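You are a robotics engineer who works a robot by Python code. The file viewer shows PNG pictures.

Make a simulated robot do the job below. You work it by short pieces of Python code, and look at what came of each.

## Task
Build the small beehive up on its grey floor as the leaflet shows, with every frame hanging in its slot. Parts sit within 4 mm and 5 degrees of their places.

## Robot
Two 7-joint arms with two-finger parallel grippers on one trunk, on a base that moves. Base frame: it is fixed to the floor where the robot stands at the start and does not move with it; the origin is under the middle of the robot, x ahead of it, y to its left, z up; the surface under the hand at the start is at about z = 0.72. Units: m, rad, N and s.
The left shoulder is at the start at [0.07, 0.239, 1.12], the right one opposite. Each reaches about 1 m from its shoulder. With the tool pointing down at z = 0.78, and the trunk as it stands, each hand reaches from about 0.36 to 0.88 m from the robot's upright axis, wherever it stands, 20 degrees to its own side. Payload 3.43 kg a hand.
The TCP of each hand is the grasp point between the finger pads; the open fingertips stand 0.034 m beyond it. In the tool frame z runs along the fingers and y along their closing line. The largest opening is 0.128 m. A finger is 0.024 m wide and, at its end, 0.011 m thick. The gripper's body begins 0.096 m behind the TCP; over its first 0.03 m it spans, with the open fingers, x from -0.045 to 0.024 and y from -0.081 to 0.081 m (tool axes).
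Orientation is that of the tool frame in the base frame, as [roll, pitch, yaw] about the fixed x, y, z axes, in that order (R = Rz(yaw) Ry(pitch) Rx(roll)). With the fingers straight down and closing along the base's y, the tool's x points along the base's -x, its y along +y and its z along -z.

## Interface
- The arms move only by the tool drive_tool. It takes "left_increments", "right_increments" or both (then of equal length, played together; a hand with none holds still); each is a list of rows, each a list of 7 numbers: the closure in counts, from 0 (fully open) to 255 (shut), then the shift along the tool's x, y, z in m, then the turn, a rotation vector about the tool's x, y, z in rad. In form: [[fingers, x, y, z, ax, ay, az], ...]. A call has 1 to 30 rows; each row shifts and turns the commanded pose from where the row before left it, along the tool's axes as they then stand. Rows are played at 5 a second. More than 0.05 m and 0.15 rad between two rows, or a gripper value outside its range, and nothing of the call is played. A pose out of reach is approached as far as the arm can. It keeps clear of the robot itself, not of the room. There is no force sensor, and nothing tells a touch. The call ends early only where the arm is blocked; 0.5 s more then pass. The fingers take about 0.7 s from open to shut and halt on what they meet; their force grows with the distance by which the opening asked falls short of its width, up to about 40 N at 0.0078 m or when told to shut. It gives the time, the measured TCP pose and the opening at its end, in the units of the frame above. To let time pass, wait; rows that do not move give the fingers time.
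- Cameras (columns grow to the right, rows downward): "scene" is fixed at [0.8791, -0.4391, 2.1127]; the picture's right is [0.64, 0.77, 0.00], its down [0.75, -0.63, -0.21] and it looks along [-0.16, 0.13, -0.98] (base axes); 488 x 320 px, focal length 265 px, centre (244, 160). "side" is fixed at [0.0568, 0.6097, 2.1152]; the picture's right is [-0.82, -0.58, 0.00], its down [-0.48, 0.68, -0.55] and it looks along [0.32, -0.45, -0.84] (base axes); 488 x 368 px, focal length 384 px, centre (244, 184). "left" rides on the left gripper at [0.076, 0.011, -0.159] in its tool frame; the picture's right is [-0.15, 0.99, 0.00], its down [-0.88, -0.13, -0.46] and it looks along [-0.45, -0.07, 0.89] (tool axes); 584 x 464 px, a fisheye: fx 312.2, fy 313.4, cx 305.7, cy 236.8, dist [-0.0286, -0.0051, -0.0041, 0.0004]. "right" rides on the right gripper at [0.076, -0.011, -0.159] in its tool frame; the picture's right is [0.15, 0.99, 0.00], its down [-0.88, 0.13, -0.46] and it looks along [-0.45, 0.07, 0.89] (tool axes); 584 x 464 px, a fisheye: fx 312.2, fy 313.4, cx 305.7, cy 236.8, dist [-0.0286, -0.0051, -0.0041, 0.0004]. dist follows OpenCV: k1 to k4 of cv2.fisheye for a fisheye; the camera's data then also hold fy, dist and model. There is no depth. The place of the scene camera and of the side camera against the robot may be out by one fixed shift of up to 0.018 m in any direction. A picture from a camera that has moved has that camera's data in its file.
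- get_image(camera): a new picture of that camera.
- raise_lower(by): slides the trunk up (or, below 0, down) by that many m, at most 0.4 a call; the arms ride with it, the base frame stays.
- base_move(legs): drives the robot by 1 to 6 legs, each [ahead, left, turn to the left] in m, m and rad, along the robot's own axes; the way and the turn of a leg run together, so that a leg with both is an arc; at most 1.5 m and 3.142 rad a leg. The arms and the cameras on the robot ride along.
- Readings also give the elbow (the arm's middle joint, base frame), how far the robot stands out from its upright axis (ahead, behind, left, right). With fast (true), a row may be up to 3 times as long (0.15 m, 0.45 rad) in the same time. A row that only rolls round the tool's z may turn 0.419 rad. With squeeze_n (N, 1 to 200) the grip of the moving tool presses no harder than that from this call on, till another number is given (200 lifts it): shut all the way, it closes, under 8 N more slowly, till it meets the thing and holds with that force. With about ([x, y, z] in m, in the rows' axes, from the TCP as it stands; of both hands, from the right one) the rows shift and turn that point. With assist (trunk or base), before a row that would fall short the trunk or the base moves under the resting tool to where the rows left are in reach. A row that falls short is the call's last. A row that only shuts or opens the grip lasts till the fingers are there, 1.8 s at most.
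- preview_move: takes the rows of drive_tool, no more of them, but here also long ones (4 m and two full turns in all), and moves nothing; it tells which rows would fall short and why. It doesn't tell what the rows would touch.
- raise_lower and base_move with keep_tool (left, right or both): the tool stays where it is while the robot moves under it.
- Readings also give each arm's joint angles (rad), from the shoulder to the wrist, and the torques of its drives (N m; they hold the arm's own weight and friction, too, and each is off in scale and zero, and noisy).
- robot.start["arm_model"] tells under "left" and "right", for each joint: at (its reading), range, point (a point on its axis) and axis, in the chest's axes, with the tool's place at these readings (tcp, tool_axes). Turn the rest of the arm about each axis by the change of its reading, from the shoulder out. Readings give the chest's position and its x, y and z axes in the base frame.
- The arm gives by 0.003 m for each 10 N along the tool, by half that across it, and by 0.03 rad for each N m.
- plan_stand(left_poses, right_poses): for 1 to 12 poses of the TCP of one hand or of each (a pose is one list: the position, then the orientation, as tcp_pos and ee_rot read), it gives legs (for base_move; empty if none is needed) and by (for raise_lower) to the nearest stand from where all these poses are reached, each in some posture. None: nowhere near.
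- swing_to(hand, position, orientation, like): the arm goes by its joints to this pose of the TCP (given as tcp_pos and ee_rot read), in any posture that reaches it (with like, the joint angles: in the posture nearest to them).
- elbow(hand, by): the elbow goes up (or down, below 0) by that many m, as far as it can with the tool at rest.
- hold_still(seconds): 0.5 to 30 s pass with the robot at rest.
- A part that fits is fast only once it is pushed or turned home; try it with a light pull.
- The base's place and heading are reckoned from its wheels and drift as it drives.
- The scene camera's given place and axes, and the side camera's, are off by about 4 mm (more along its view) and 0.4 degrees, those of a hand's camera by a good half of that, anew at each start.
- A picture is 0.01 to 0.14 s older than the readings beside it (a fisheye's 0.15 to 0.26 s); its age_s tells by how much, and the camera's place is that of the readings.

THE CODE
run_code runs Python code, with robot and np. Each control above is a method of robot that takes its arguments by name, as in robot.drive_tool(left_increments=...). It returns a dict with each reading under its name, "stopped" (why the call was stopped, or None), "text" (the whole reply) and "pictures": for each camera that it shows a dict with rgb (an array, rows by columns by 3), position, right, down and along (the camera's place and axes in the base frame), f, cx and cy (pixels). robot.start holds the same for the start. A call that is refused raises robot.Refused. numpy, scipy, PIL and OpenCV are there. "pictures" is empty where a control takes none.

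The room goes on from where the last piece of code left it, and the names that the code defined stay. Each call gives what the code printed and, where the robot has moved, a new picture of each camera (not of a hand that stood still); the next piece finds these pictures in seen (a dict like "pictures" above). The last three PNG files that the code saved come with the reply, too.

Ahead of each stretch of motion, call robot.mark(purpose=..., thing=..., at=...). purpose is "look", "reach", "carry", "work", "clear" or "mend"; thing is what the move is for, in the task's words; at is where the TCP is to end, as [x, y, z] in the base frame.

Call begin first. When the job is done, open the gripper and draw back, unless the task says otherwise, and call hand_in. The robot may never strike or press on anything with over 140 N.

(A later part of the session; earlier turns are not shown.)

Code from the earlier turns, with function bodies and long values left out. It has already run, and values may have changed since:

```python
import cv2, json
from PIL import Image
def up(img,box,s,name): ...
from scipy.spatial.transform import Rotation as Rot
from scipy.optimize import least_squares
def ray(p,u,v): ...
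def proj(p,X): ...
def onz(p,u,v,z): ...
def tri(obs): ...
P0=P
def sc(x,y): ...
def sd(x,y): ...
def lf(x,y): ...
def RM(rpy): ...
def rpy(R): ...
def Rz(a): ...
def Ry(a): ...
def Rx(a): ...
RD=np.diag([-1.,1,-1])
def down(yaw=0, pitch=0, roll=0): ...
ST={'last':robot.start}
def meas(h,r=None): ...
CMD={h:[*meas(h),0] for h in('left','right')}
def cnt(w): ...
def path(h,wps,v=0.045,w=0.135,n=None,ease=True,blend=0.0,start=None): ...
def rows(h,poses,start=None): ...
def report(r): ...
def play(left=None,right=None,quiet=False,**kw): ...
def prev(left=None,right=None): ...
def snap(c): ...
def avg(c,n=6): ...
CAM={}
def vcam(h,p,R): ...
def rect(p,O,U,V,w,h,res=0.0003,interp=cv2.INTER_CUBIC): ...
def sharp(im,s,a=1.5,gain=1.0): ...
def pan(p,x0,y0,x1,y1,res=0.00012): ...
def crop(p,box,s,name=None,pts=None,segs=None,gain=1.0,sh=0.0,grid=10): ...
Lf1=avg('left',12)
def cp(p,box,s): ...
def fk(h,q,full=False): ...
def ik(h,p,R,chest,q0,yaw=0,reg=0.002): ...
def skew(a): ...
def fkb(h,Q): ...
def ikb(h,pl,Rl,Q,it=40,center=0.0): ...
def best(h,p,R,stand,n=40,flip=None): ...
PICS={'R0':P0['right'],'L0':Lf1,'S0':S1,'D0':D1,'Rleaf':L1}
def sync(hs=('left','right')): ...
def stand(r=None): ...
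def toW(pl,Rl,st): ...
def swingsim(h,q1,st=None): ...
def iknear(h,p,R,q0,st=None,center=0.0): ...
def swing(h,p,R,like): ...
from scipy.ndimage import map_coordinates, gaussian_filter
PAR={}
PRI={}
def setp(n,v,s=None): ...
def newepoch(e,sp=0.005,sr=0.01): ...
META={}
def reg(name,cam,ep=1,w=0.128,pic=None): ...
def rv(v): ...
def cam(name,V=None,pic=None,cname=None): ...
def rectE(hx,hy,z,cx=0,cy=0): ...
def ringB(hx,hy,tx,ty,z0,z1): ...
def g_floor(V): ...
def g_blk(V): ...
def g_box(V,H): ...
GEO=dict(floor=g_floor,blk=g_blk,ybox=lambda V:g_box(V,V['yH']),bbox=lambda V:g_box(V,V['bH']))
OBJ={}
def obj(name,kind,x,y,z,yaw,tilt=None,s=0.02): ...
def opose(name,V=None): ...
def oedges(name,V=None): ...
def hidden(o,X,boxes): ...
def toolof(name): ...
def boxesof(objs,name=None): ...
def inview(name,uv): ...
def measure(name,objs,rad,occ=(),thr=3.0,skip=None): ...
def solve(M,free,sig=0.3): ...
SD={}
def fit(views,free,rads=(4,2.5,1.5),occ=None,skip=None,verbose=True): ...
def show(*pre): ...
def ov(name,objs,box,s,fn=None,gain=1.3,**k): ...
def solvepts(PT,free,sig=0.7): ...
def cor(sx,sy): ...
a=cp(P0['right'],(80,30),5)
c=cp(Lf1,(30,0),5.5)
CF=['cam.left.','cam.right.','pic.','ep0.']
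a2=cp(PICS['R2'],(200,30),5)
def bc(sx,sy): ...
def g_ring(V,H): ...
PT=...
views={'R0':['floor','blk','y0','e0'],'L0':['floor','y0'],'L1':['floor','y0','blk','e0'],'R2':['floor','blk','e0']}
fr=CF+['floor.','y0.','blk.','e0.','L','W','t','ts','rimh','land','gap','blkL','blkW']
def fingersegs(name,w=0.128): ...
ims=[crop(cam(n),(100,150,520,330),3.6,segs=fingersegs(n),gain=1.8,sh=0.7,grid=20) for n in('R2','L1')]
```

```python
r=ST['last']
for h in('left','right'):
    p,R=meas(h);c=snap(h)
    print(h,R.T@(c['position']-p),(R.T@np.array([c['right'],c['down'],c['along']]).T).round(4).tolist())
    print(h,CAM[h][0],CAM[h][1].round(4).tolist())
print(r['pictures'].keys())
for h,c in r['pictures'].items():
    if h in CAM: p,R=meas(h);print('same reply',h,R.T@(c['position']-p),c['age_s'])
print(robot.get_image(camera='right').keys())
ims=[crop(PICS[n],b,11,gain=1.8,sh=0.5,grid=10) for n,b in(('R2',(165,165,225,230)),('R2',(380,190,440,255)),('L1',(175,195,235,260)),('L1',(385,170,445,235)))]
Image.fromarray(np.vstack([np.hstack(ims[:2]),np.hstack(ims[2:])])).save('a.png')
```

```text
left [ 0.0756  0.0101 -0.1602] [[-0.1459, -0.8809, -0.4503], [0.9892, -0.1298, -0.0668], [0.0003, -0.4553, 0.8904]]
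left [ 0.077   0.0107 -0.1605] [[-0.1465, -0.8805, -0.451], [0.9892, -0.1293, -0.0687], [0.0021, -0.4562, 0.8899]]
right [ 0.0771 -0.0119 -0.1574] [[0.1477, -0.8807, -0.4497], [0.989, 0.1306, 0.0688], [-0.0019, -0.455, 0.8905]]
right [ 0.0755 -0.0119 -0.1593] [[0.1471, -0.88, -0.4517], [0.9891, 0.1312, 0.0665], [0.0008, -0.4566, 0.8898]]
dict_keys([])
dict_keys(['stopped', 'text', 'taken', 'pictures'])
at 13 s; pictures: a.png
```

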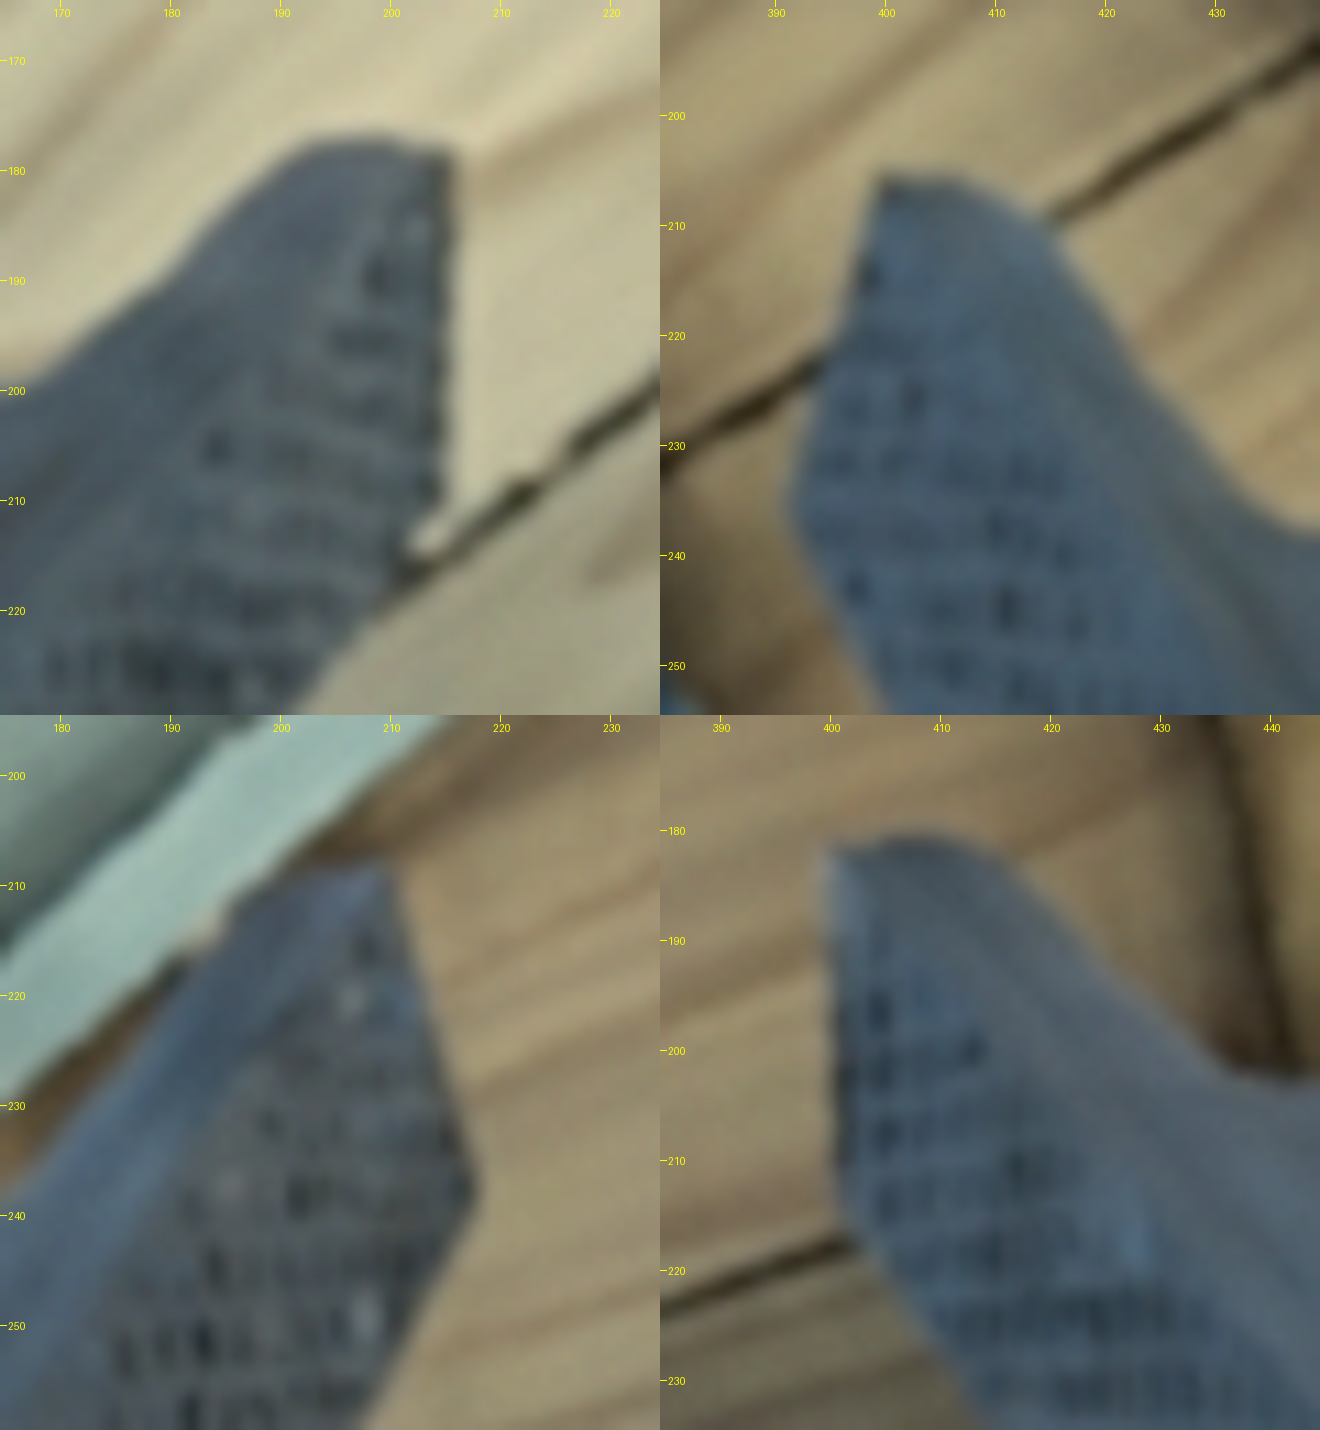

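```python
Mi=np.diag([1.,-1,1]);Mc=np.diag([-1.,1,1])
An=np.array([[-0.1469,-0.8806,-0.4506],[0.9891,-0.1302,-0.0676],[0.0008,-0.4558,0.8901]]);An=Rot.from_matrix(An).as_matrix()
CAM={'left':(np.array([0.076,0.011,-0.159]),An),'right':(np.array([0.076,-0.011,-0.159]),Mi@An@Mc)}
print(CAM['right'][1])
def mount(h,V=None):
    V=V or PAR;d=np.array([V[f'cam.{h}.{i}'] for i in range(6)]);c,A=CAM[h]
    return c+A@d[:3],A@rv(d[3:])
def tcam(h,V=None):
    c,A=mount(h,V);q=dict(P0[h]);q['position']=c;q['right'],q['down'],q['along']=A.T;return q
def toolof(name,V=None):
    c=cam(name,V);o,A=mount(META[name]['cam'],V);R=np.array([c['right'],c['down'],c['along']]).T@A.T
    return c['position']-R@o,R
setp('fg.zt',0.034,0.0015);setp('fg.hg',0.064,0.002);setp('fg.hw',0.012,0.001)
FP={'right':[(1,-1,206.1,178.1),(-1,-1,205.0,209.7),(1,1,399.0,205.5),(-1,1,390.7,235.4)],'left':[(1,-1,209.8,207.5),(-1,-1,218.2,238.1),(1,1,399.5,181.3),(-1,1,400.7,215.0)]}
def fingres(V):
    r=[]
    for h,Ls in FP.items():
        A=np.array(Ls);X=np.c_[A[:,0]*V['fg.hw'],A[:,1]*V['fg.hg'],np.full(4,V['fg.zt'])]
        r+=list((proj(tcam(h,V),X)-A[:,2:]).ravel())
    return np.array(r)/0.6
EXTRA=[fingres]
def solve(M,free,sig=0.3):
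    names=[n for n in PAR if PRI[n][1] and any(n==f or (f.endswith('.') and n.startswith(f)) for f in free)]
    pics=sorted({m[0] for m in M});objs=sorted({m[1] for m in M})
    names=[n for n in names if not n.startswith('pic.') or n.split('.')[1] in pics]
    sg=np.array([PRI[n][1] for n in names]);mu=np.array([PRI[n][0] for n in names])
    G={}
    for m in M: G.setdefault((m[0],m[1]),[]).append(m)
    G={k:(np.concatenate([np.full(len(m[3]),m[2]) for m in v]),np.concatenate([m[3] for m in v]),np.concatenate([m[4] for m in v]),np.concatenate([m[5] for m in v]),np.concatenate([np.full(len(m[3]),min(1,np.sqrt(min(4,1+len(m[3])/10)/len(m[3])))) for m in v])) for k,v in G.items()}
    wt=np.concatenate([v[4] for v in G.values()])/sig;ne=len(wt)
    def res(x):
        V=dict(PAR);V.update(zip(names,mu+x*sg));C={n:cam(n,V) for n in pics};E={o:oedges(o,V) for o in objs};r=[]
        for (n,o),(i,t,uv,nn,_) in G.items():
            X=E[o][i,0]+t[:,None]*(E[o][i,1]-E[o][i,0]);r.append(((proj(C[n],X)-uv)*nn).sum(1))
        return np.concatenate(r+[np.atleast_1d(f(V)) for f in EXTRA])
    x=(np.array([PAR[n] for n in names])-mu)/sg
    r=res(x);J=np.array([(res(x+1e-3*e)-r)/1e-3 for e in np.eye(len(x))]).T
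    for k,cs in enumerate((3,2,1.2,0.8,0.6,0.5,0.5,0.5)):
        w=np.r_[wt/np.sqrt(1+(r[:ne]/cs)**2),np.ones(len(r)-ne)];Jw=J*w[:,None];H=Jw.T@Jw+np.eye(len(x))
        x=x-np.linalg.solve(H,Jw.T@(w*r)+x);r=res(x)
    PAR.update(zip(names,map(float,mu+x*sg)));SD.update(zip(names,np.sqrt(np.diag(np.linalg.inv(H)))*sg))
    k=0;o={}
    for key,v in G.items(): n=len(v[0]);o['/'.join(key)]=(n,round(float(np.median(np.abs(r[k:k+n]))),2));k+=n
    return o
def reg(name,cam,ep=1,w=0.128,pic=None):
    if pic is not None: PICS[name]=pic
    META[name]=dict(cam=cam,ep=ep,w=w)
    if cam in('left','right'):
        for i in range(6): setp(f'pic.{name}.{i}',0,0.0007 if i<3 else 0.0015)
        if pic is not None: META[name]['meas']=meas(cam);META[name]['cmd']=(CMD[cam][0].copy(),CMD[cam][1].copy())
    PICS[name]['g']=gaussian_filter(PICS[name]['rgb'].astype(np.float32),(0.5,0.5,0))
for n in list(PRI):
    if n.startswith('pic.'): PRI[n]=(0,0.0007 if int(n[-1])<3 else 0.0015)
CF=['cam.left.','cam.right.','pic.','ep0.','fg.']
fr=CF+['floor.','y0.','blk.','e0.','L','W','t','ts','rimh','land','gap','blkL','blkW']
M=fit(views,fr,rads=(1.5,1.5))
show('cam.left.','cam.right.','fg.','ep0.','floor.','y0.','blk.','e0.','L','W','t','ts','rimh','land','gap','blkL','blkW','pic.')
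print(fingres(PAR).round(1));print(toolof('R2')[0],meas('right')[0])
```

```text
[[ 0.1468 -0.8805 -0.4507]
 [ 0.9892  0.1303  0.0676]
 [-0.0008 -0.4557  0.8901]]
{'R0/floor': (439, 0.1), 'R0/blk': (50, 0.05), 'R0/y0': (259, 0.11), 'R0/e0': (99, 0.15), 'L0/floor': (230, 0.11), 'L0/y0': (298, 0.11), 'L1/floor': (391, 0.08), 'L1/y0': (230, 0.11), 'L1/blk': (46, 0.09), 'L1/e0': (126, 0.19), 'R2/floor': (401, 0.1), 'R2/blk': (79, 0.06), 'R2/e0': (103, 0.13)}
cam.left.0=0.1(0.4) cam.left.1=-1.0(0.6) cam.left.2=-2.1(1.4) cam.left.3=0.19(0.09) cam.left.4=0.10(0.08) cam.left.5=-0.00(0.08)
cam.right.0=3.1(0.4) cam.right.1=-0.1(0.6) cam.right.2=1.6(1.4) cam.right.3=-0.11(0.09) cam.right.4=-0.16(0.08) cam.right.5=-0.15(0.08)
fg.zt=33.8(1.4) fg.hg=65.2(0.6) fg.hw=11.8(0.2)
ep0.0=0.8(1.0) ep0.1=2.4(1.1) ep0.2=-0.07(0.08)
floor.x=487.1(0.9) floor.y=-496.1(0.7) floor.z=770.1(1.5) floor.c=18.17(0.09)
y0.x=403.0(1.0) y0.y=-102.7(0.9) y0.z=888.5(1.5) y0.c=92.70(0.10)
blk.x=466.7(1.0) blk.y=-751.2(0.9) blk.z=747.6(1.7) blk.c=-41.16(0.22)
e0.x=683.3(1.1) e0.y=-853.1(1.0) e0.z=859.0(1.6) e0.c=2.77(0.14)
L=268.1(0.5)
W=252.3(0.4)
t=18.3(0.1)
ts=9.6(0.1)
rimh=28.3(0.5)
land=44.9(0.2)
gap=120.5(0.4)
blkL=118.4(0.5)
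blkW=19.1(0.2)
pic.R0.0=-0.3(0.6) pic.R0.1=-0.1(0.6) pic.R0.2=-0.4(0.5) pic.R0.3=-0.01(0.07) pic.R0.4=0.04(0.07) pic.R0.5=0.01(0.07) pic.L0.0=0.3(0.6) pic.L0.1=0.1(0.6) pic.L0.2=-0.1(0.6) pic.L0.3=0.06(0.06) pic.L0.4=-0.02(0.07) pic.L0.5=0.02(0.07) pic.L1.0=-0.8(0.6) pic.L1.1=-0.2(0.6) pic.L1.2=0.3(0.5) pic.L1.3=-0.01(0.06) pic.L1.4=0.07(0.07) pic.L1.5=-0.07(0.07) pic.R2.0=0.8(0.6) pic.R2.1=0.2(0.6) pic.R2.2=0.2(0.5) pic.R2.3=-0.05(0.07) pic.R2.4=-0.04(0.07) pic.R2.5=-0.01(0.07)
[-0.1 -0.7  0.2  1.1  0.2 -0.9 -0.4  0.4 -0.   1.2  0.2  0.3  0.2  0.5 -0.1 -1.9]
[ 0.4401 -0.7343  0.9893] [ 0.4407 -0.7346  0.9906]
at 13 s; pictures: none, as the robot has not moved
```

```python
def grip(h,g,n=1,**kw):
    return play(**{h:[(CMD[h][0],CMD[h][1],g)]*n},**kw)
def look(h,name,n=6,w=None):
    reg(name,h,EP[0],w if w is not None else ST['last'][h+'_grip_width'],avg(h,n));return name
EP=[1]
pb,Rb=opose('blk');yb=np.degrees(PAR['blk.c'])
g=pb-0.012*Rb[:,0];g[2]=0.767;G=down(yb)
robot.mark(purpose='reach',thing='entrance block',at=g.tolist())
r=play(right=path('right',[(g+[0,0,0.09],G,cnt(0.05)),(g,G,cnt(0.05))],blend=0.8))
look('right','R3')
r=grip('right',255)
look('right','R4')
ov('R3',['blk','floor'],(100,0,584,330),3,'a.png')
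ov('R4',['blk','floor'],(100,0,584,330),3,'b.png')
```

```text
left p [ 0.5738 -0.2587  1.0783] err mm [-0.3 -0.2 -0.9] rot err deg [0. 0. 0.] w 0.128 q [1.751, 0.389, -1.288, 1.635, -1.375, 1.906, -1.84] tq [24.92, -0.91, 10.66, -1.17, 0.21, 0.32, -0.32]
right p [ 0.4579 -0.7421  0.766 ] err mm [ 0.2  1.2 -1. ] rot err deg [-0.22 -0.03 -0.07] w 0.0496 q [1.429, 1.107, -1.689, 1.801, 1.443, -1.346, 1.257] tq [17.65, 3.67, 8.83, 1.61, -0.12, -0.14, 0.02]
t 15.5 stopped None chest [-0.0155, -0.231, 1.1187] base [-0.0219, -0.228, -0.177]
left p [ 0.5738 -0.2588  1.0783] err mm [-0.3 -0.3 -0.9] rot err deg [0. 0. 0.] w 0.128 q [1.751, 0.389, -1.288, 1.635, -1.375, 1.906, -1.84] tq [24.76, -0.18, 10.86, -0.98, 0.22, 0.3, -0.3]
right p [ 0.4583 -0.7425  0.7665] err mm [ 0.6  0.8 -0.5] rot err deg [-0.19  0.01 -0.07] w 0.0166 q [1.429, 1.107, -1.688, 1.799, 1.447, -1.347, 1.253] tq [16.95, 2.89, 8.58, 1.37, -0.16, 0.02, 0.03]
t 16.3 stopped None chest [-0.0155, -0.231, 1.1187] base [-0.0219, -0.228, -0.177]
at 16 s; pictures: scene, right, side, a.png, b.png
```

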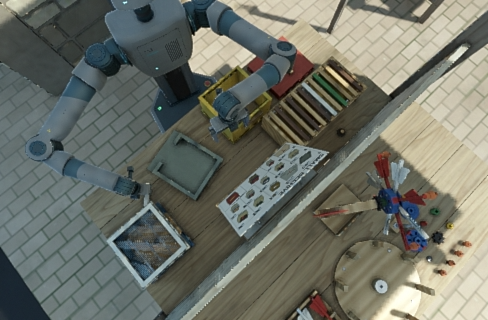

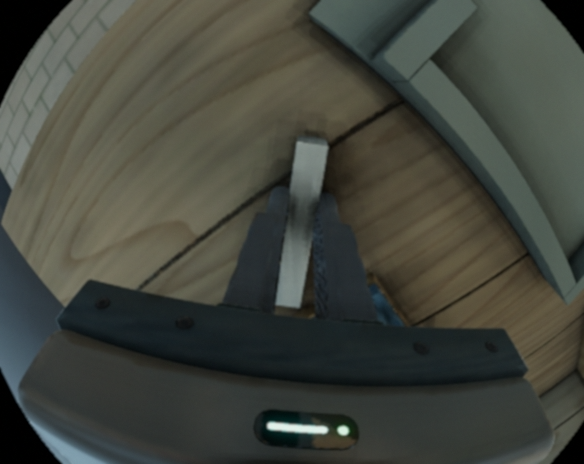

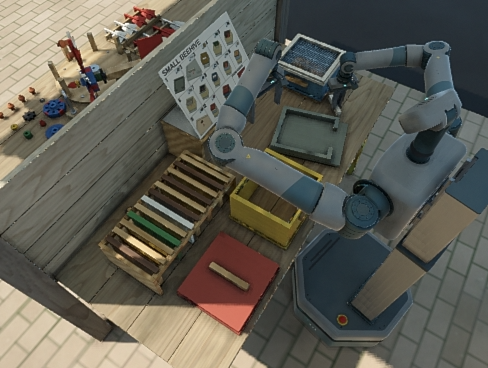

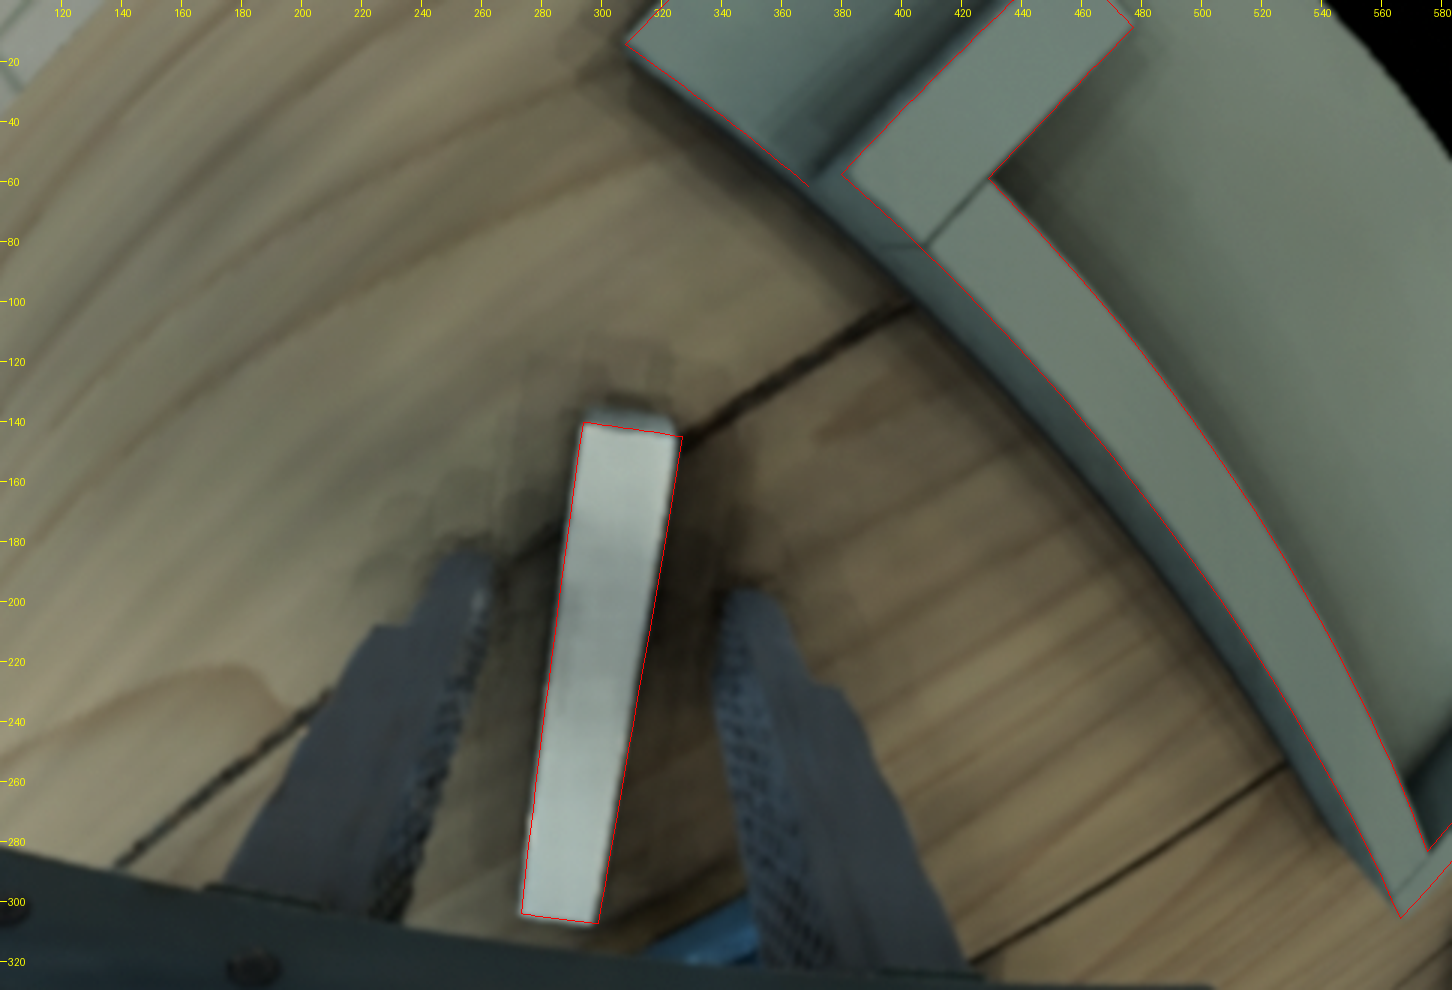

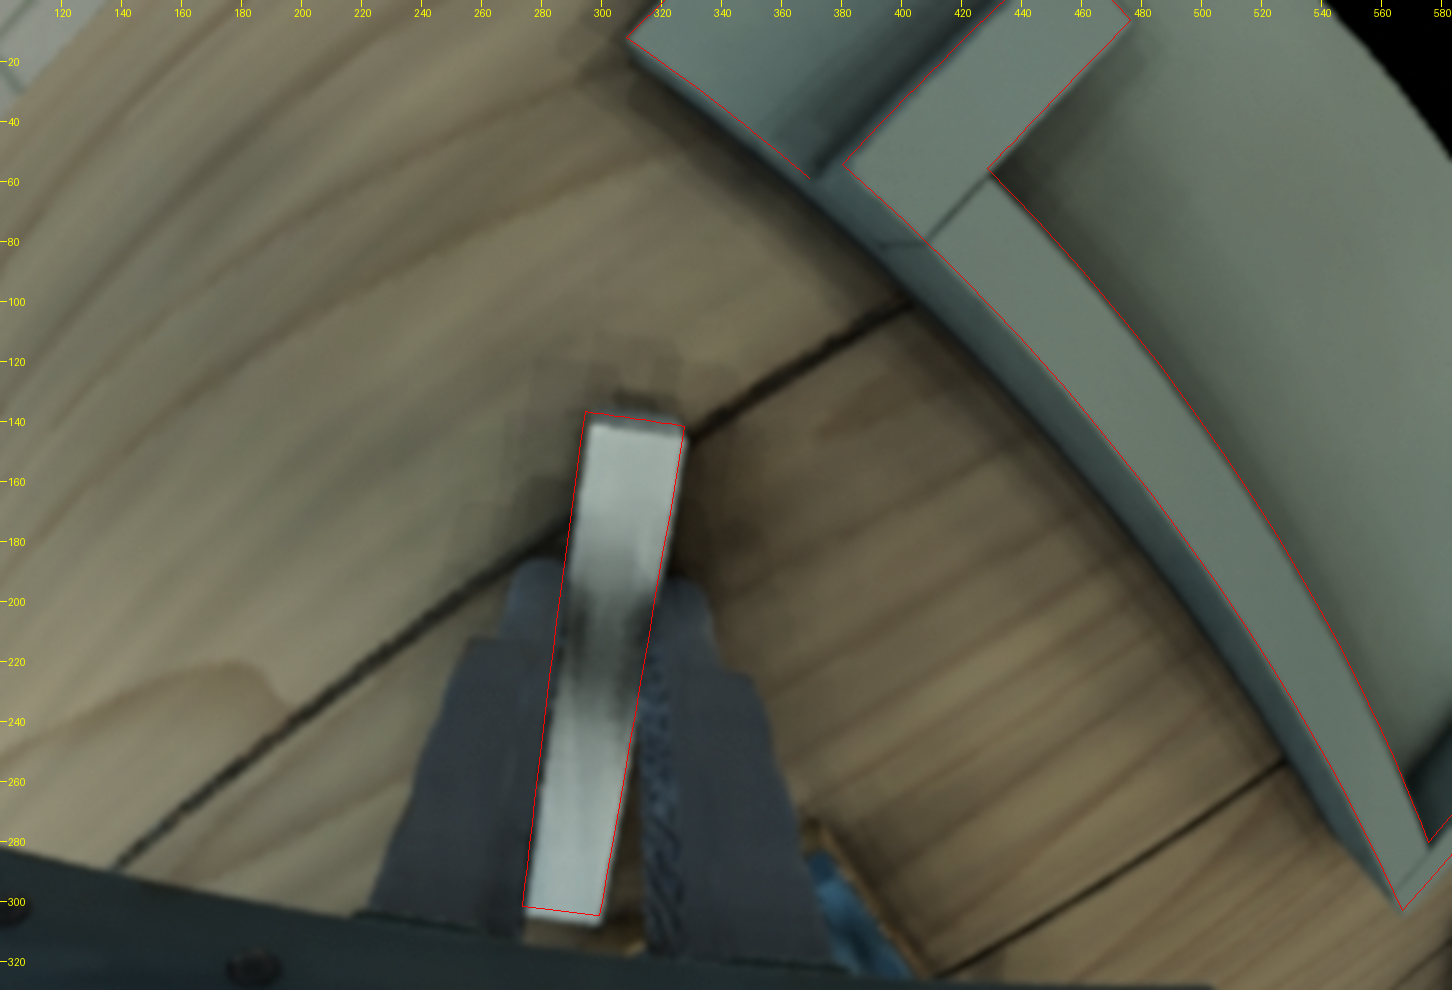

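```python
views.update(R3=['floor','blk'],R4=['floor'])
M=fit(views,fr,rads=(3,1.5),verbose=False)
show('cam.right.','floor.','blk.','L','W','gap','blkL','blkW','rimh')
def clone(new,old,tilt=None):
    obj(new,OBJ[old],PAR[old+'.x'],PAR[old+'.y'],PAR[old+'.z'],np.degrees(PAR[old+'.c']),tilt)
def place_obj(name,kind,p,R,tilt=0.03,s=0.005):
    c=np.arctan2(R[1,0],R[0,0]);ab=Rot.from_matrix(Rz(-c)@R).as_rotvec()
    obj(name,kind,*p,np.degrees(c+ab[2]),tilt,s)
    if tilt: setp(name+'.a',ab[0],tilt);setp(name+'.b',ab[1],tilt)
def rel(pic,o):
    p,R=toolof(pic);q,Q=opose(o);return R.T@(q-p),R.T@Q
def tool_for(relp,q,Q):
    R=Q@relp[1].T;return q-R@relp[0],R
def degs(R): return np.degrees(Rot.from_matrix(R).as_rotvec()).round(2)
clone('b4','blk');PRI['b4.z']=(PAR['blk.z'],0.0003)
fit({'R4':['b4']},['b4.'],rads=(2.5,1.5))
hold=rel('R4','b4');print(hold[0],degs(hold[1]@RD.T))
pf,Rf=opose('floor')
bt=pf+Rf@[-PAR['L']/2+PAR['t']/2,0,0];Bt=Rf@Rz(-np.pi/2)
tp,tR=tool_for(hold,bt,Bt);print(bt,tp,degs(tR@RD.T))
robot.mark(purpose='carry',thing='entrance block',at=tp.tolist())
p0=CMD['right'][0]
r=play(right=path('right',[(p0+[0,0,0.075],None,255),(tp+[0,0,0.055],tR,255),(tp+[0,0,0.036],tR,255)],blend=0.6))
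look('right','R5')
p,R=toolof('R5');place_obj('b5','blk',p+R@hold[0],R@hold[1],0.01,0.002)
fit({'R5':['floor','b5']},['pic.','b5.'],rads=(4,2,1.5))
h2=rel('R5','b5');print(h2[0],degs(h2[1]@RD.T));print('block in floor',(opose('b5')[0]-bt)@Rf,degs(opose('b5')[1]@Bt.T))
ov('R5',['b5','floor'],(100,0,584,330),3,'a.png')
```

```text
cam.right.0=3.4(0.3) cam.right.1=0.2(0.6) cam.right.2=1.6(1.4) cam.right.3=0.00(0.08) cam.right.4=-0.23(0.07) cam.right.5=-0.19(0.07)
floor.x=487.1(0.7) floor.y=-496.3(0.5) floor.z=770.9(1.4) floor.c=18.17(0.08)
blk.x=466.7(0.7) blk.y=-751.7(0.6) blk.z=747.9(1.5) blk.c=-41.24(0.13)
L=267.7(0.4)
W=251.9(0.3)
gap=120.4(0.4)
blkL=118.2(0.4)
blkW=18.6(0.1)
rimh=28.3(0.4)
{'R4/b4': (52, 0.08)}
[-0.0139  0.0001  0.0198] [-0.17 -0.04  0.01]
[ 0.3685 -0.5352  0.7709] [ 0.3641 -0.522   0.7907] [ -0.12   0.14 -71.83]
left p [ 0.574  -0.2588  1.0781] err mm [-0.1 -0.3 -1.1] rot err deg [0. 0. 0.] w 0.128 q [1.742, 0.391, -1.292, 1.642, -1.382, 1.897, -1.836] tq [25.16, -0.02, 11.18, -1.15, 0.31, 0.36, -0.28]
right p [ 0.3647 -0.5226  0.8298] err mm [ 0.6 -0.6  3.1] rot err deg [-0.07  0.07 -0.17] w 0.0166 q [1.482, 0.883, -1.66, 2.36, 1.419, -1.504, 2.562] tq [16.69, 1.88, 7.16, 1.87, -0.26, 0.05, 0.05]
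t 18.6 stopped None chest [-0.0153, -0.2308, 1.1253] base [-0.0219, -0.2281, -0.177]
{'R5/floor': (343, 0.15), 'R5/b5': (48, 0.1)}
[-0.0142  0.0002  0.0206] [-0.26 -0.35 -0.12]
block in floor [-0.0005  0.0009  0.0386] [-0.43 -0.08  0.05]
at 19 s; pictures: scene, right, side, a.png
```

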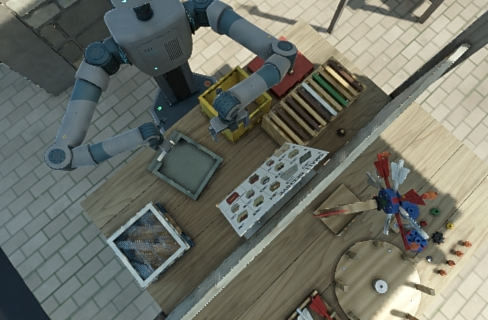

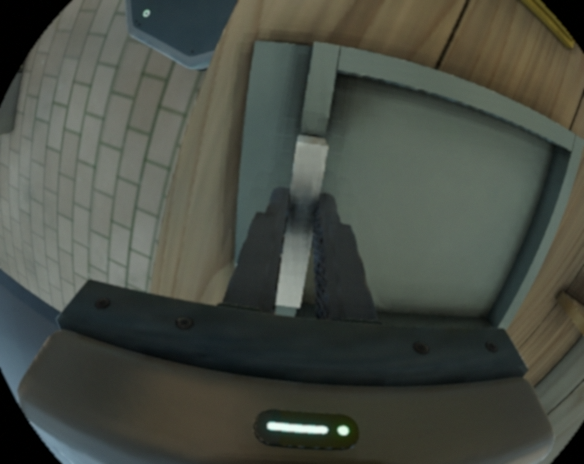

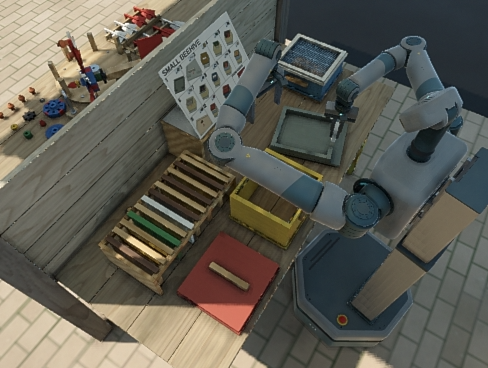

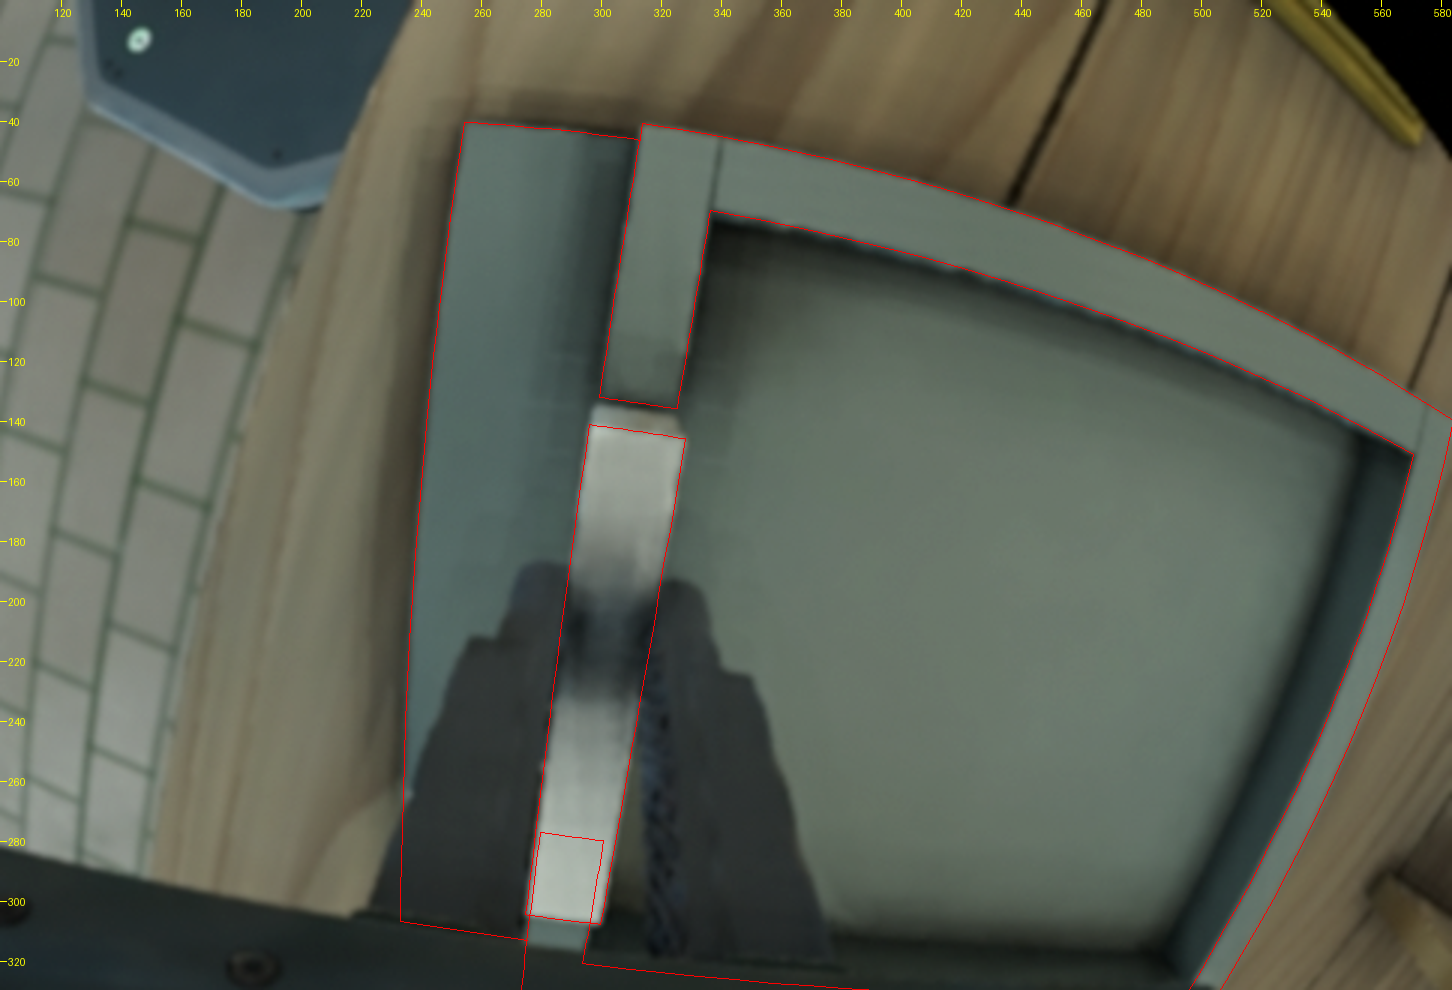

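```python
views.update(R5=['floor'])
M=fit(views,fr,rads=(1.5,),occ={'R5':['b5']},verbose=False)
show('cam.right.','floor.','L','W','gap','blkL','pic.R5.')
def corr(h,pic,relp,q,Q):
    """command pose that brings the held part to (q,Q), from the tool pose seen in pic"""
    p,R=toolof(pic);tp,tR=tool_for(relp,q,Q);cp_,cR=META[pic]['cmd']
    return cp_+(tp-p),tR@R.T@cR
def held_fit(pic,name,kind,relp,others,rads=(3,1.5),sp=0.002,tilt=0.01):
    fit({pic:others},['pic.'],rads=(4,2),verbose=False)
    p,R=toolof(pic);place_obj(name,kind,p+R@relp[0],R@relp[1],tilt,sp)
    fit({pic:others+[name]},['pic.',name+'.'],rads=rads)
    return rel(pic,name)
pf,Rf=opose('floor');bt=pf+Rf@[-PAR['L']/2+PAR['t']/2,0,0];Bt=Rf@Rz(-np.pi/2)
h2=held_fit('R5','b5','blk',hold,['floor'],sp=0.0005,tilt=0.002);print('block in floor',(opose('b5')[0]-bt)@Rf,degs(opose('b5')[1]@Bt.T))
tp,tR=corr('right','R5',h2,bt,Bt);print(tp-CMD['right'][0],degs(tR@CMD['right'][1].T))
r=play(right=path('right',[(tp+[0,0,0.032],tR,255),(tp+[0,0,0.021],tR,255)],v=0.008))
look('right','R6')
h3=held_fit('R6','b6','blk',h2,['floor'],sp=0.001,tilt=0.01);print(h3[0]-h2[0],'block in floor',(opose('b6')[0]-bt)@Rf,degs(opose('b6')[1]@Bt.T))
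ov('R6',[],(200,60,420,330),4,'a.png')
```

```text
cam.right.0=3.5(0.3) cam.right.1=0.2(0.6) cam.right.2=1.7(1.3) cam.right.3=-0.04(0.08) cam.right.4=-0.25(0.07) cam.right.5=-0.20(0.07)
floor.x=487.4(0.6) floor.y=-496.4(0.5) floor.z=770.4(1.4) floor.c=18.13(0.08)
L=267.8(0.4)
W=252.0(0.3)
gap=121.0(0.3)
blkL=118.4(0.4)
pic.R5.0=-0.3(0.5) pic.R5.1=-0.0(0.5) pic.R5.2=0.8(0.4) pic.R5.3=-0.06(0.07) pic.R5.4=0.02(0.07) pic.R5.5=0.08(0.06)
{'R5/floor': (343, 0.13), 'R5/b5': (49, 0.16)}
block in floor [-0.0005  0.0011  0.0393] [-0.14  0.08  0.05]
[ 0.0008 -0.001  -0.0393] [ 0.14 -0.08 -0.05]
left p [ 0.5737 -0.2587  1.0781] err mm [-0.4 -0.2 -1.1] rot err deg [0. 0. 0.] w 0.128 q [1.74, 0.391, -1.293, 1.641, -1.382, 1.897, -1.838] tq [25.16, -0.37, 10.86, -0.86, 0.29, 0.4, -0.31]
right p [ 0.3651 -0.5222  0.8137] err mm [0.2 0.8 5.3] rot err deg [0.85 0.07 0.16] w 0.0168 q [1.445, 0.895, -1.667, 2.347, 1.381, -1.473, 2.539] tq [12.37, 0.36, 3.98, 1.8, -0.35, 0.55, 0.09]
t 19.8 stopped None chest [-0.0175, -0.2303, 1.1251] base [-0.0219, -0.2281, -0.177]
{'R6/floor': (325, 0.11), 'R6/b6': (49, 0.13)}
[-0.0009  0.0001  0.0018] block in floor [-0.0002 -0.0009  0.0217] [1.7  0.3  0.09]
at 20 s; pictures: scene, right, side, a.png
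```

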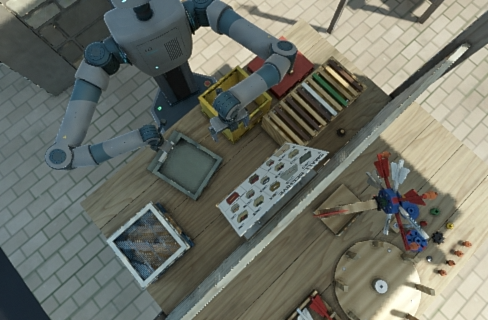

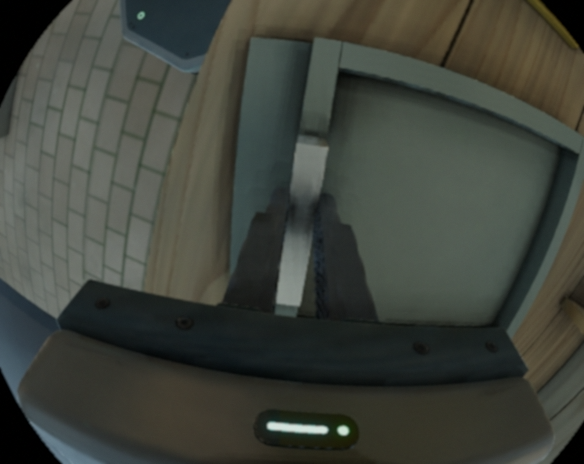

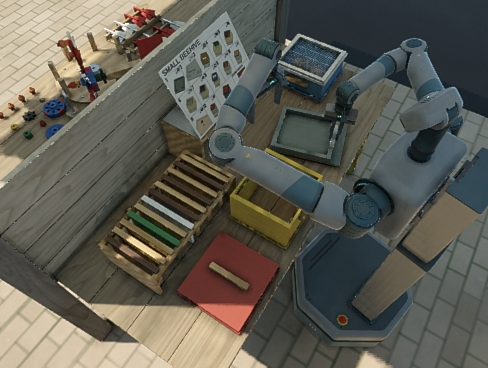

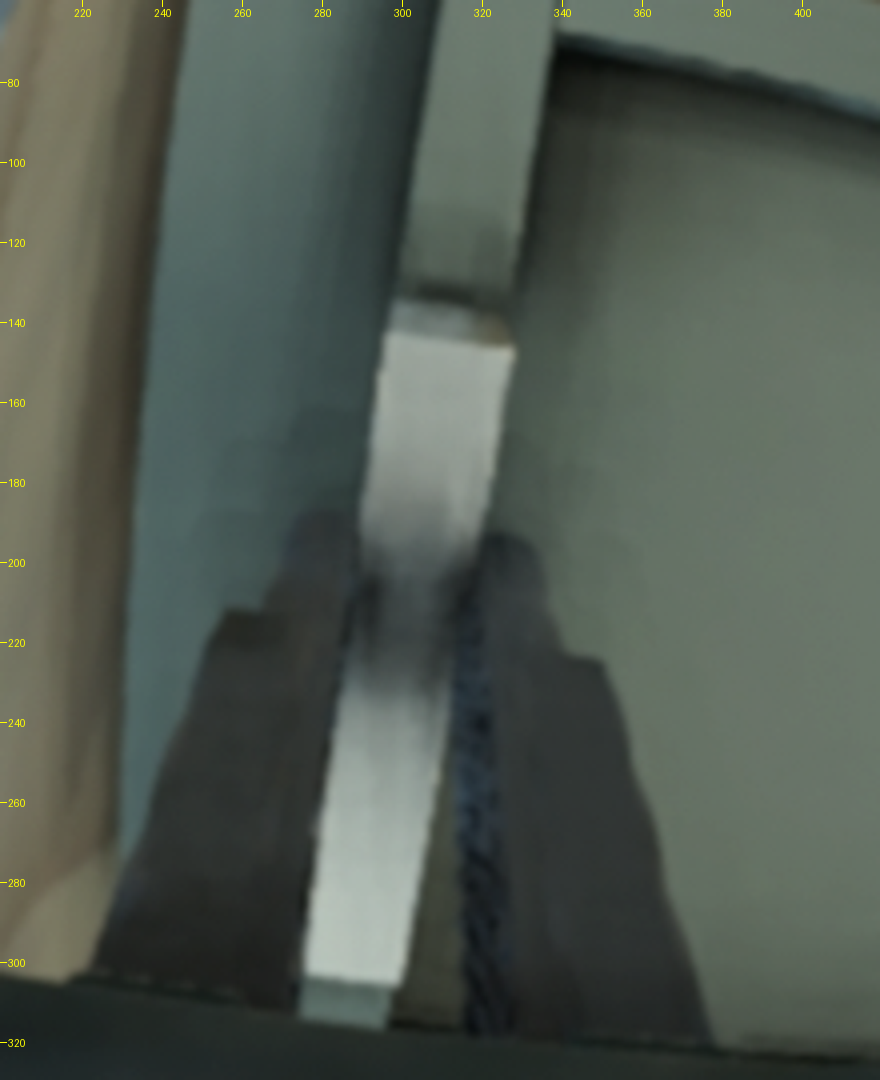

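```python
def jac(h,q,st=None):
    st=st or stand();T,Rt,P_,A_=fkb(h,np.array([q],float));C=Rz(st[3])
    return np.vstack([C@np.cross(A_[0],T[0]-P_[0]).T,C@A_[0].T])
def wrench(h,t0,r=None):
    r=r or ST['last'];J=jac(h,r[h+'_joint angles']);d=np.array(r[h+'_joint torques'])-t0
    w=1/np.array([0.6,0.6,0.4,0.4,0.08,0.08,0.04])
    return np.linalg.lstsq(-J.T*w[:,None],d*w,rcond=None)[0].round(2)
print(wrench('right',np.array([16.69,1.88,7.16,1.87,-0.26,0.05,0.05])))
for n in('R3','R4','R5','R6'):
    p,R=toolof(n);print(n,p,degs(R@META[n]['cmd'][1].T),'cmd',META[n]['cmd'][0],'meas',META[n]['meas'][0],degs(META[n]['meas'][1]@META[n]['cmd'][1].T))
ims=[crop(PICS[n],(285,120,340,160),12,gain=1.5,grid=10) for n in('R4','R5','R6')]
ims2=[crop(PICS[n],(260,285,315,325),12,gain=1.5,grid=10) for n in('R4','R5','R6')]
Image.fromarray(np.vstack([np.hstack([i1,i2]) for i1,i2 in zip(ims,ims2)])).save('a.png')
crop(avg('side',6),(300,105,355,170),16,'b.png',gain=1.4)
```

```text
[ 0.28 -4.23 12.4   0.51  0.31  0.05]
R3 [ 0.4573 -0.7414  0.7665] [-0.25  0.07 -0.14] cmd [ 0.4577 -0.7433  0.767 ] meas [ 0.4579 -0.7421  0.766 ] [-0.22 -0.03 -0.07]
R4 [ 0.4575 -0.7421  0.7676] [-0.11  0.15 -0.14] cmd [ 0.4577 -0.7433  0.767 ] meas [ 0.4583 -0.7425  0.7665] [-0.19  0.01 -0.07]
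R5 [ 0.3635 -0.5208  0.8298] [-0.16  0.08 -0.11] cmd [ 0.3641 -0.522   0.8267] meas [ 0.3647 -0.5226  0.8298] [-0.07  0.07 -0.17]
R6 [ 0.364  -0.5222  0.8141] [ 0.67  0.03 -0.01] cmd [ 0.3649 -0.523   0.8084] meas [ 0.3651 -0.5222  0.8137] [0.85 0.07 0.16]
at 20 s; pictures: a.png, b.png
```

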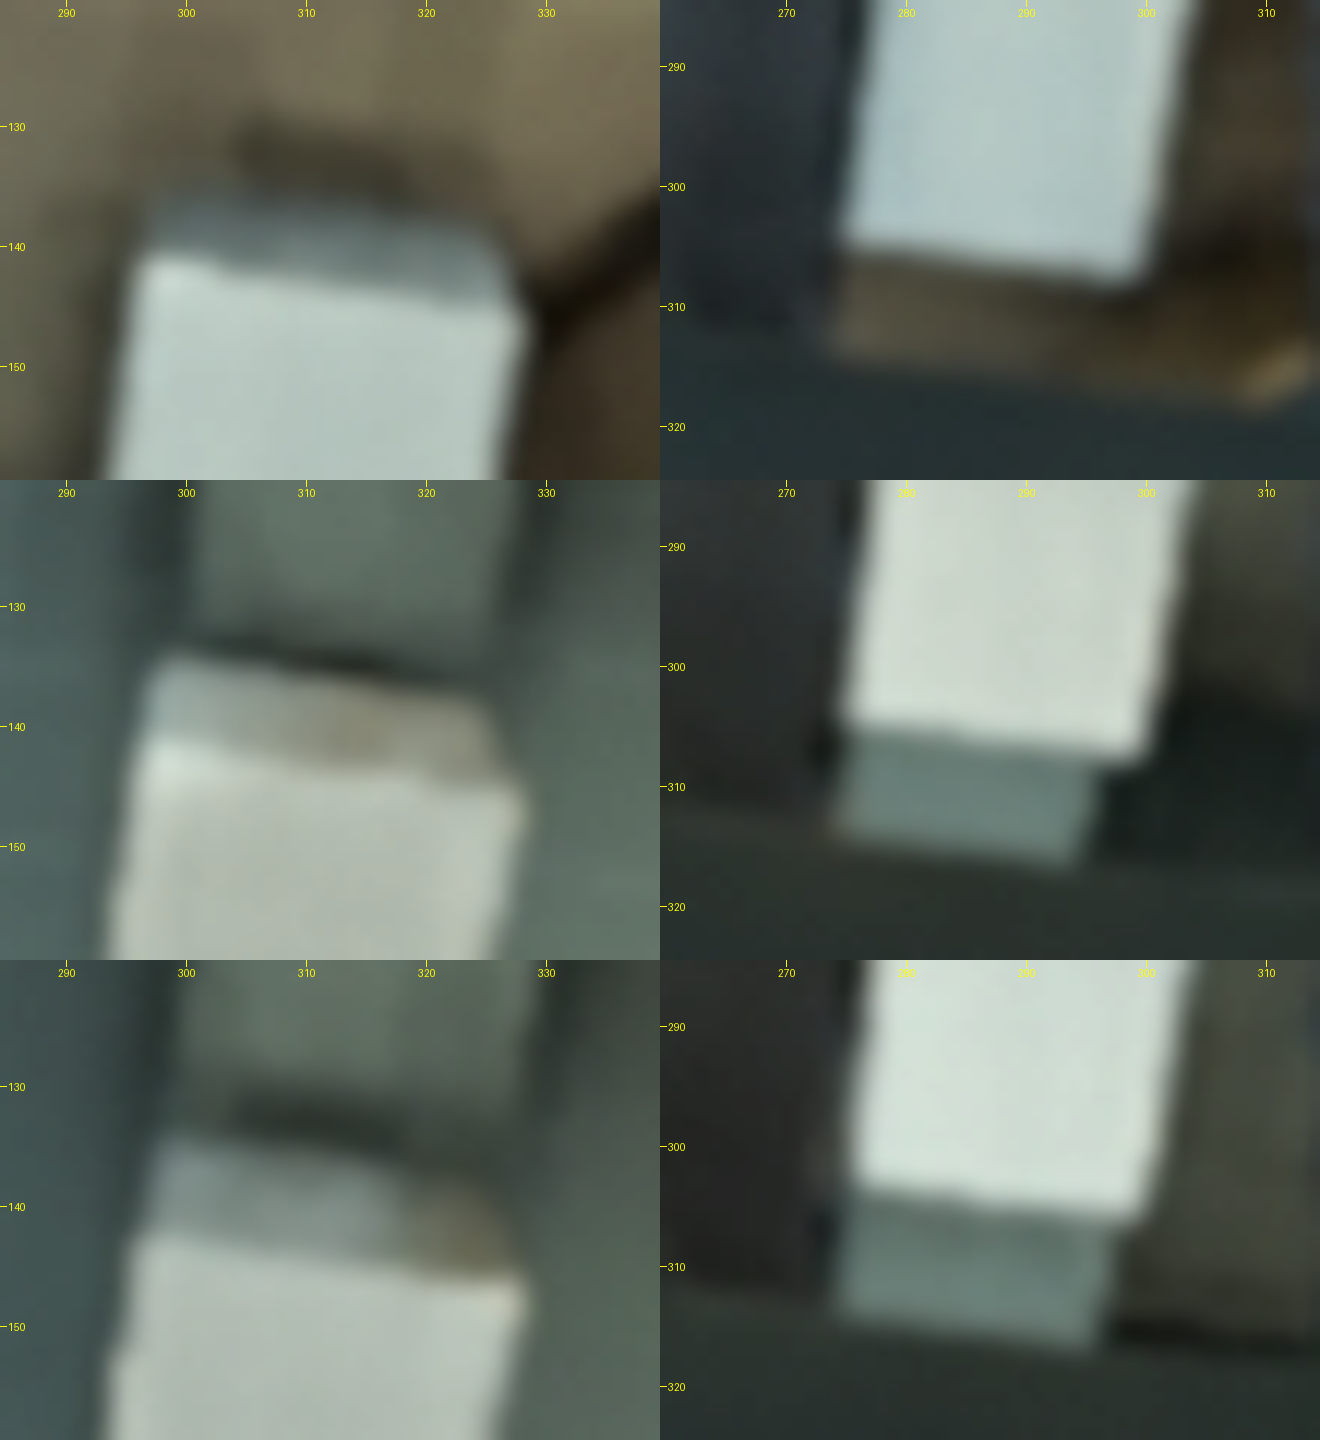

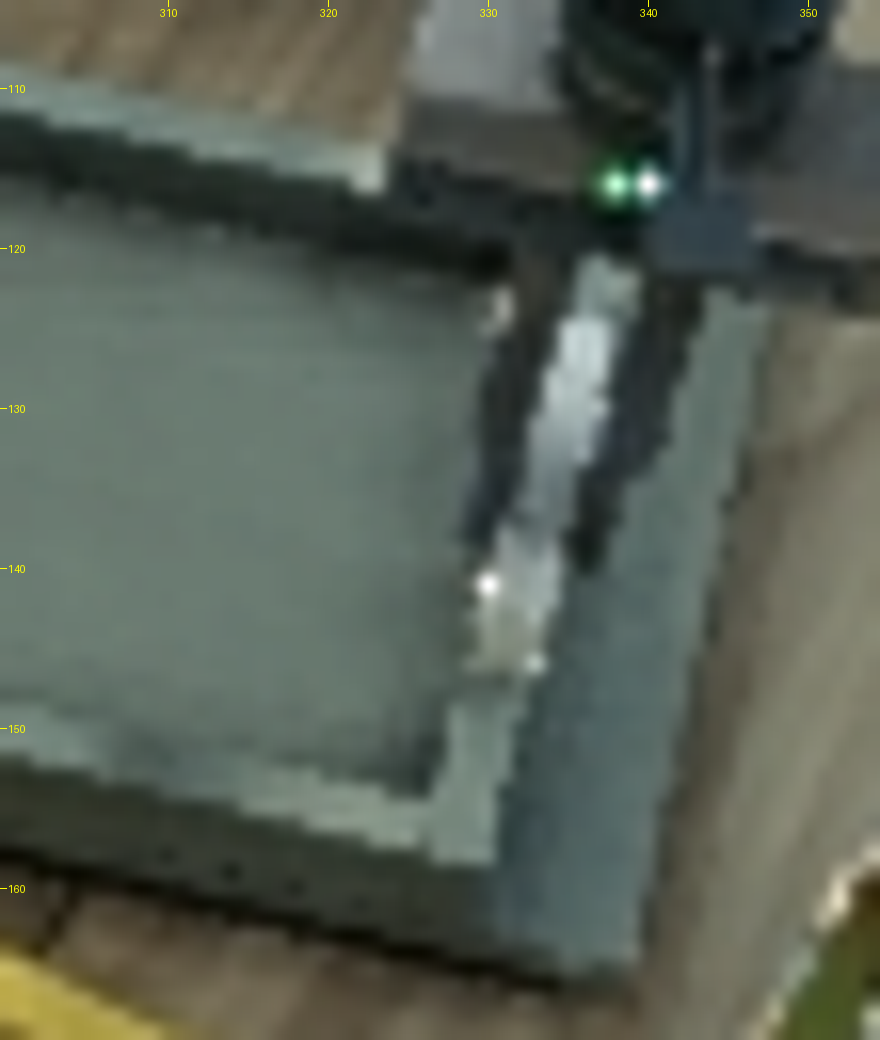

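```python
robot.mark(purpose='mend',thing='entrance block',at=tp.tolist())
p0,R0,_=CMD['right']
r=play(right=path('right',[(p0+[0,0,0.006],None,255),(p0+[0,0,0.009]-0.001*Rf[:,1],None,255)],v=0.005))
look('right','R7')
h3=held_fit('R7','b7','blk',h2,['floor'],sp=0.0005,tilt=0.03);print(h3[0]-h2[0],'block in floor',(opose('b7')[0]-bt)@Rf,degs(Rf.T@opose('b7')[1]@Bt.T@Rf))
ims=[crop(PICS[n],(285,120,340,160),12,gain=1.5,grid=10) for n in('R5','R7')]
ims2=[crop(PICS[n],(260,285,315,325),12,gain=1.5,grid=10) for n in('R5','R7')]
Image.fromarray(np.vstack([np.hstack([i1,i2]) for i1,i2 in zip(ims,ims2)])).save('a.png')
```

```text
left p [ 0.5739 -0.2584  1.0785] err mm [-0.2  0.1 -0.7] rot err deg [0. 0. 0.] w 0.128 q [1.742, 0.391, -1.292, 1.642, -1.382, 1.899, -1.836] tq [24.8, 0.19, 10.84, -0.94, 0.19, 0.37, -0.28]
right p [ 0.366  -0.5234  0.8194] err mm [0.8 0.6 2. ] rot err deg [ 0.17 -0.09 -0.12] w 0.0169 q [1.456, 0.892, -1.663, 2.353, 1.389, -1.489, 2.55] tq [17.62, 2.4, 7.1, 1.98, -0.12, -0.09, 0.01]
t 21.0 stopped None chest [-0.0158, -0.231, 1.1238] base [-0.0219, -0.228, -0.177]
{'R7/floor': (330, 0.11), 'R7/b7': (50, 0.18)}
[-0.0005  0.      0.0002] block in floor [ 0.0004 -0.0016  0.0268] [2.87 0.33 0.06]
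at 21 s; pictures: scene, right, side, a.png
```

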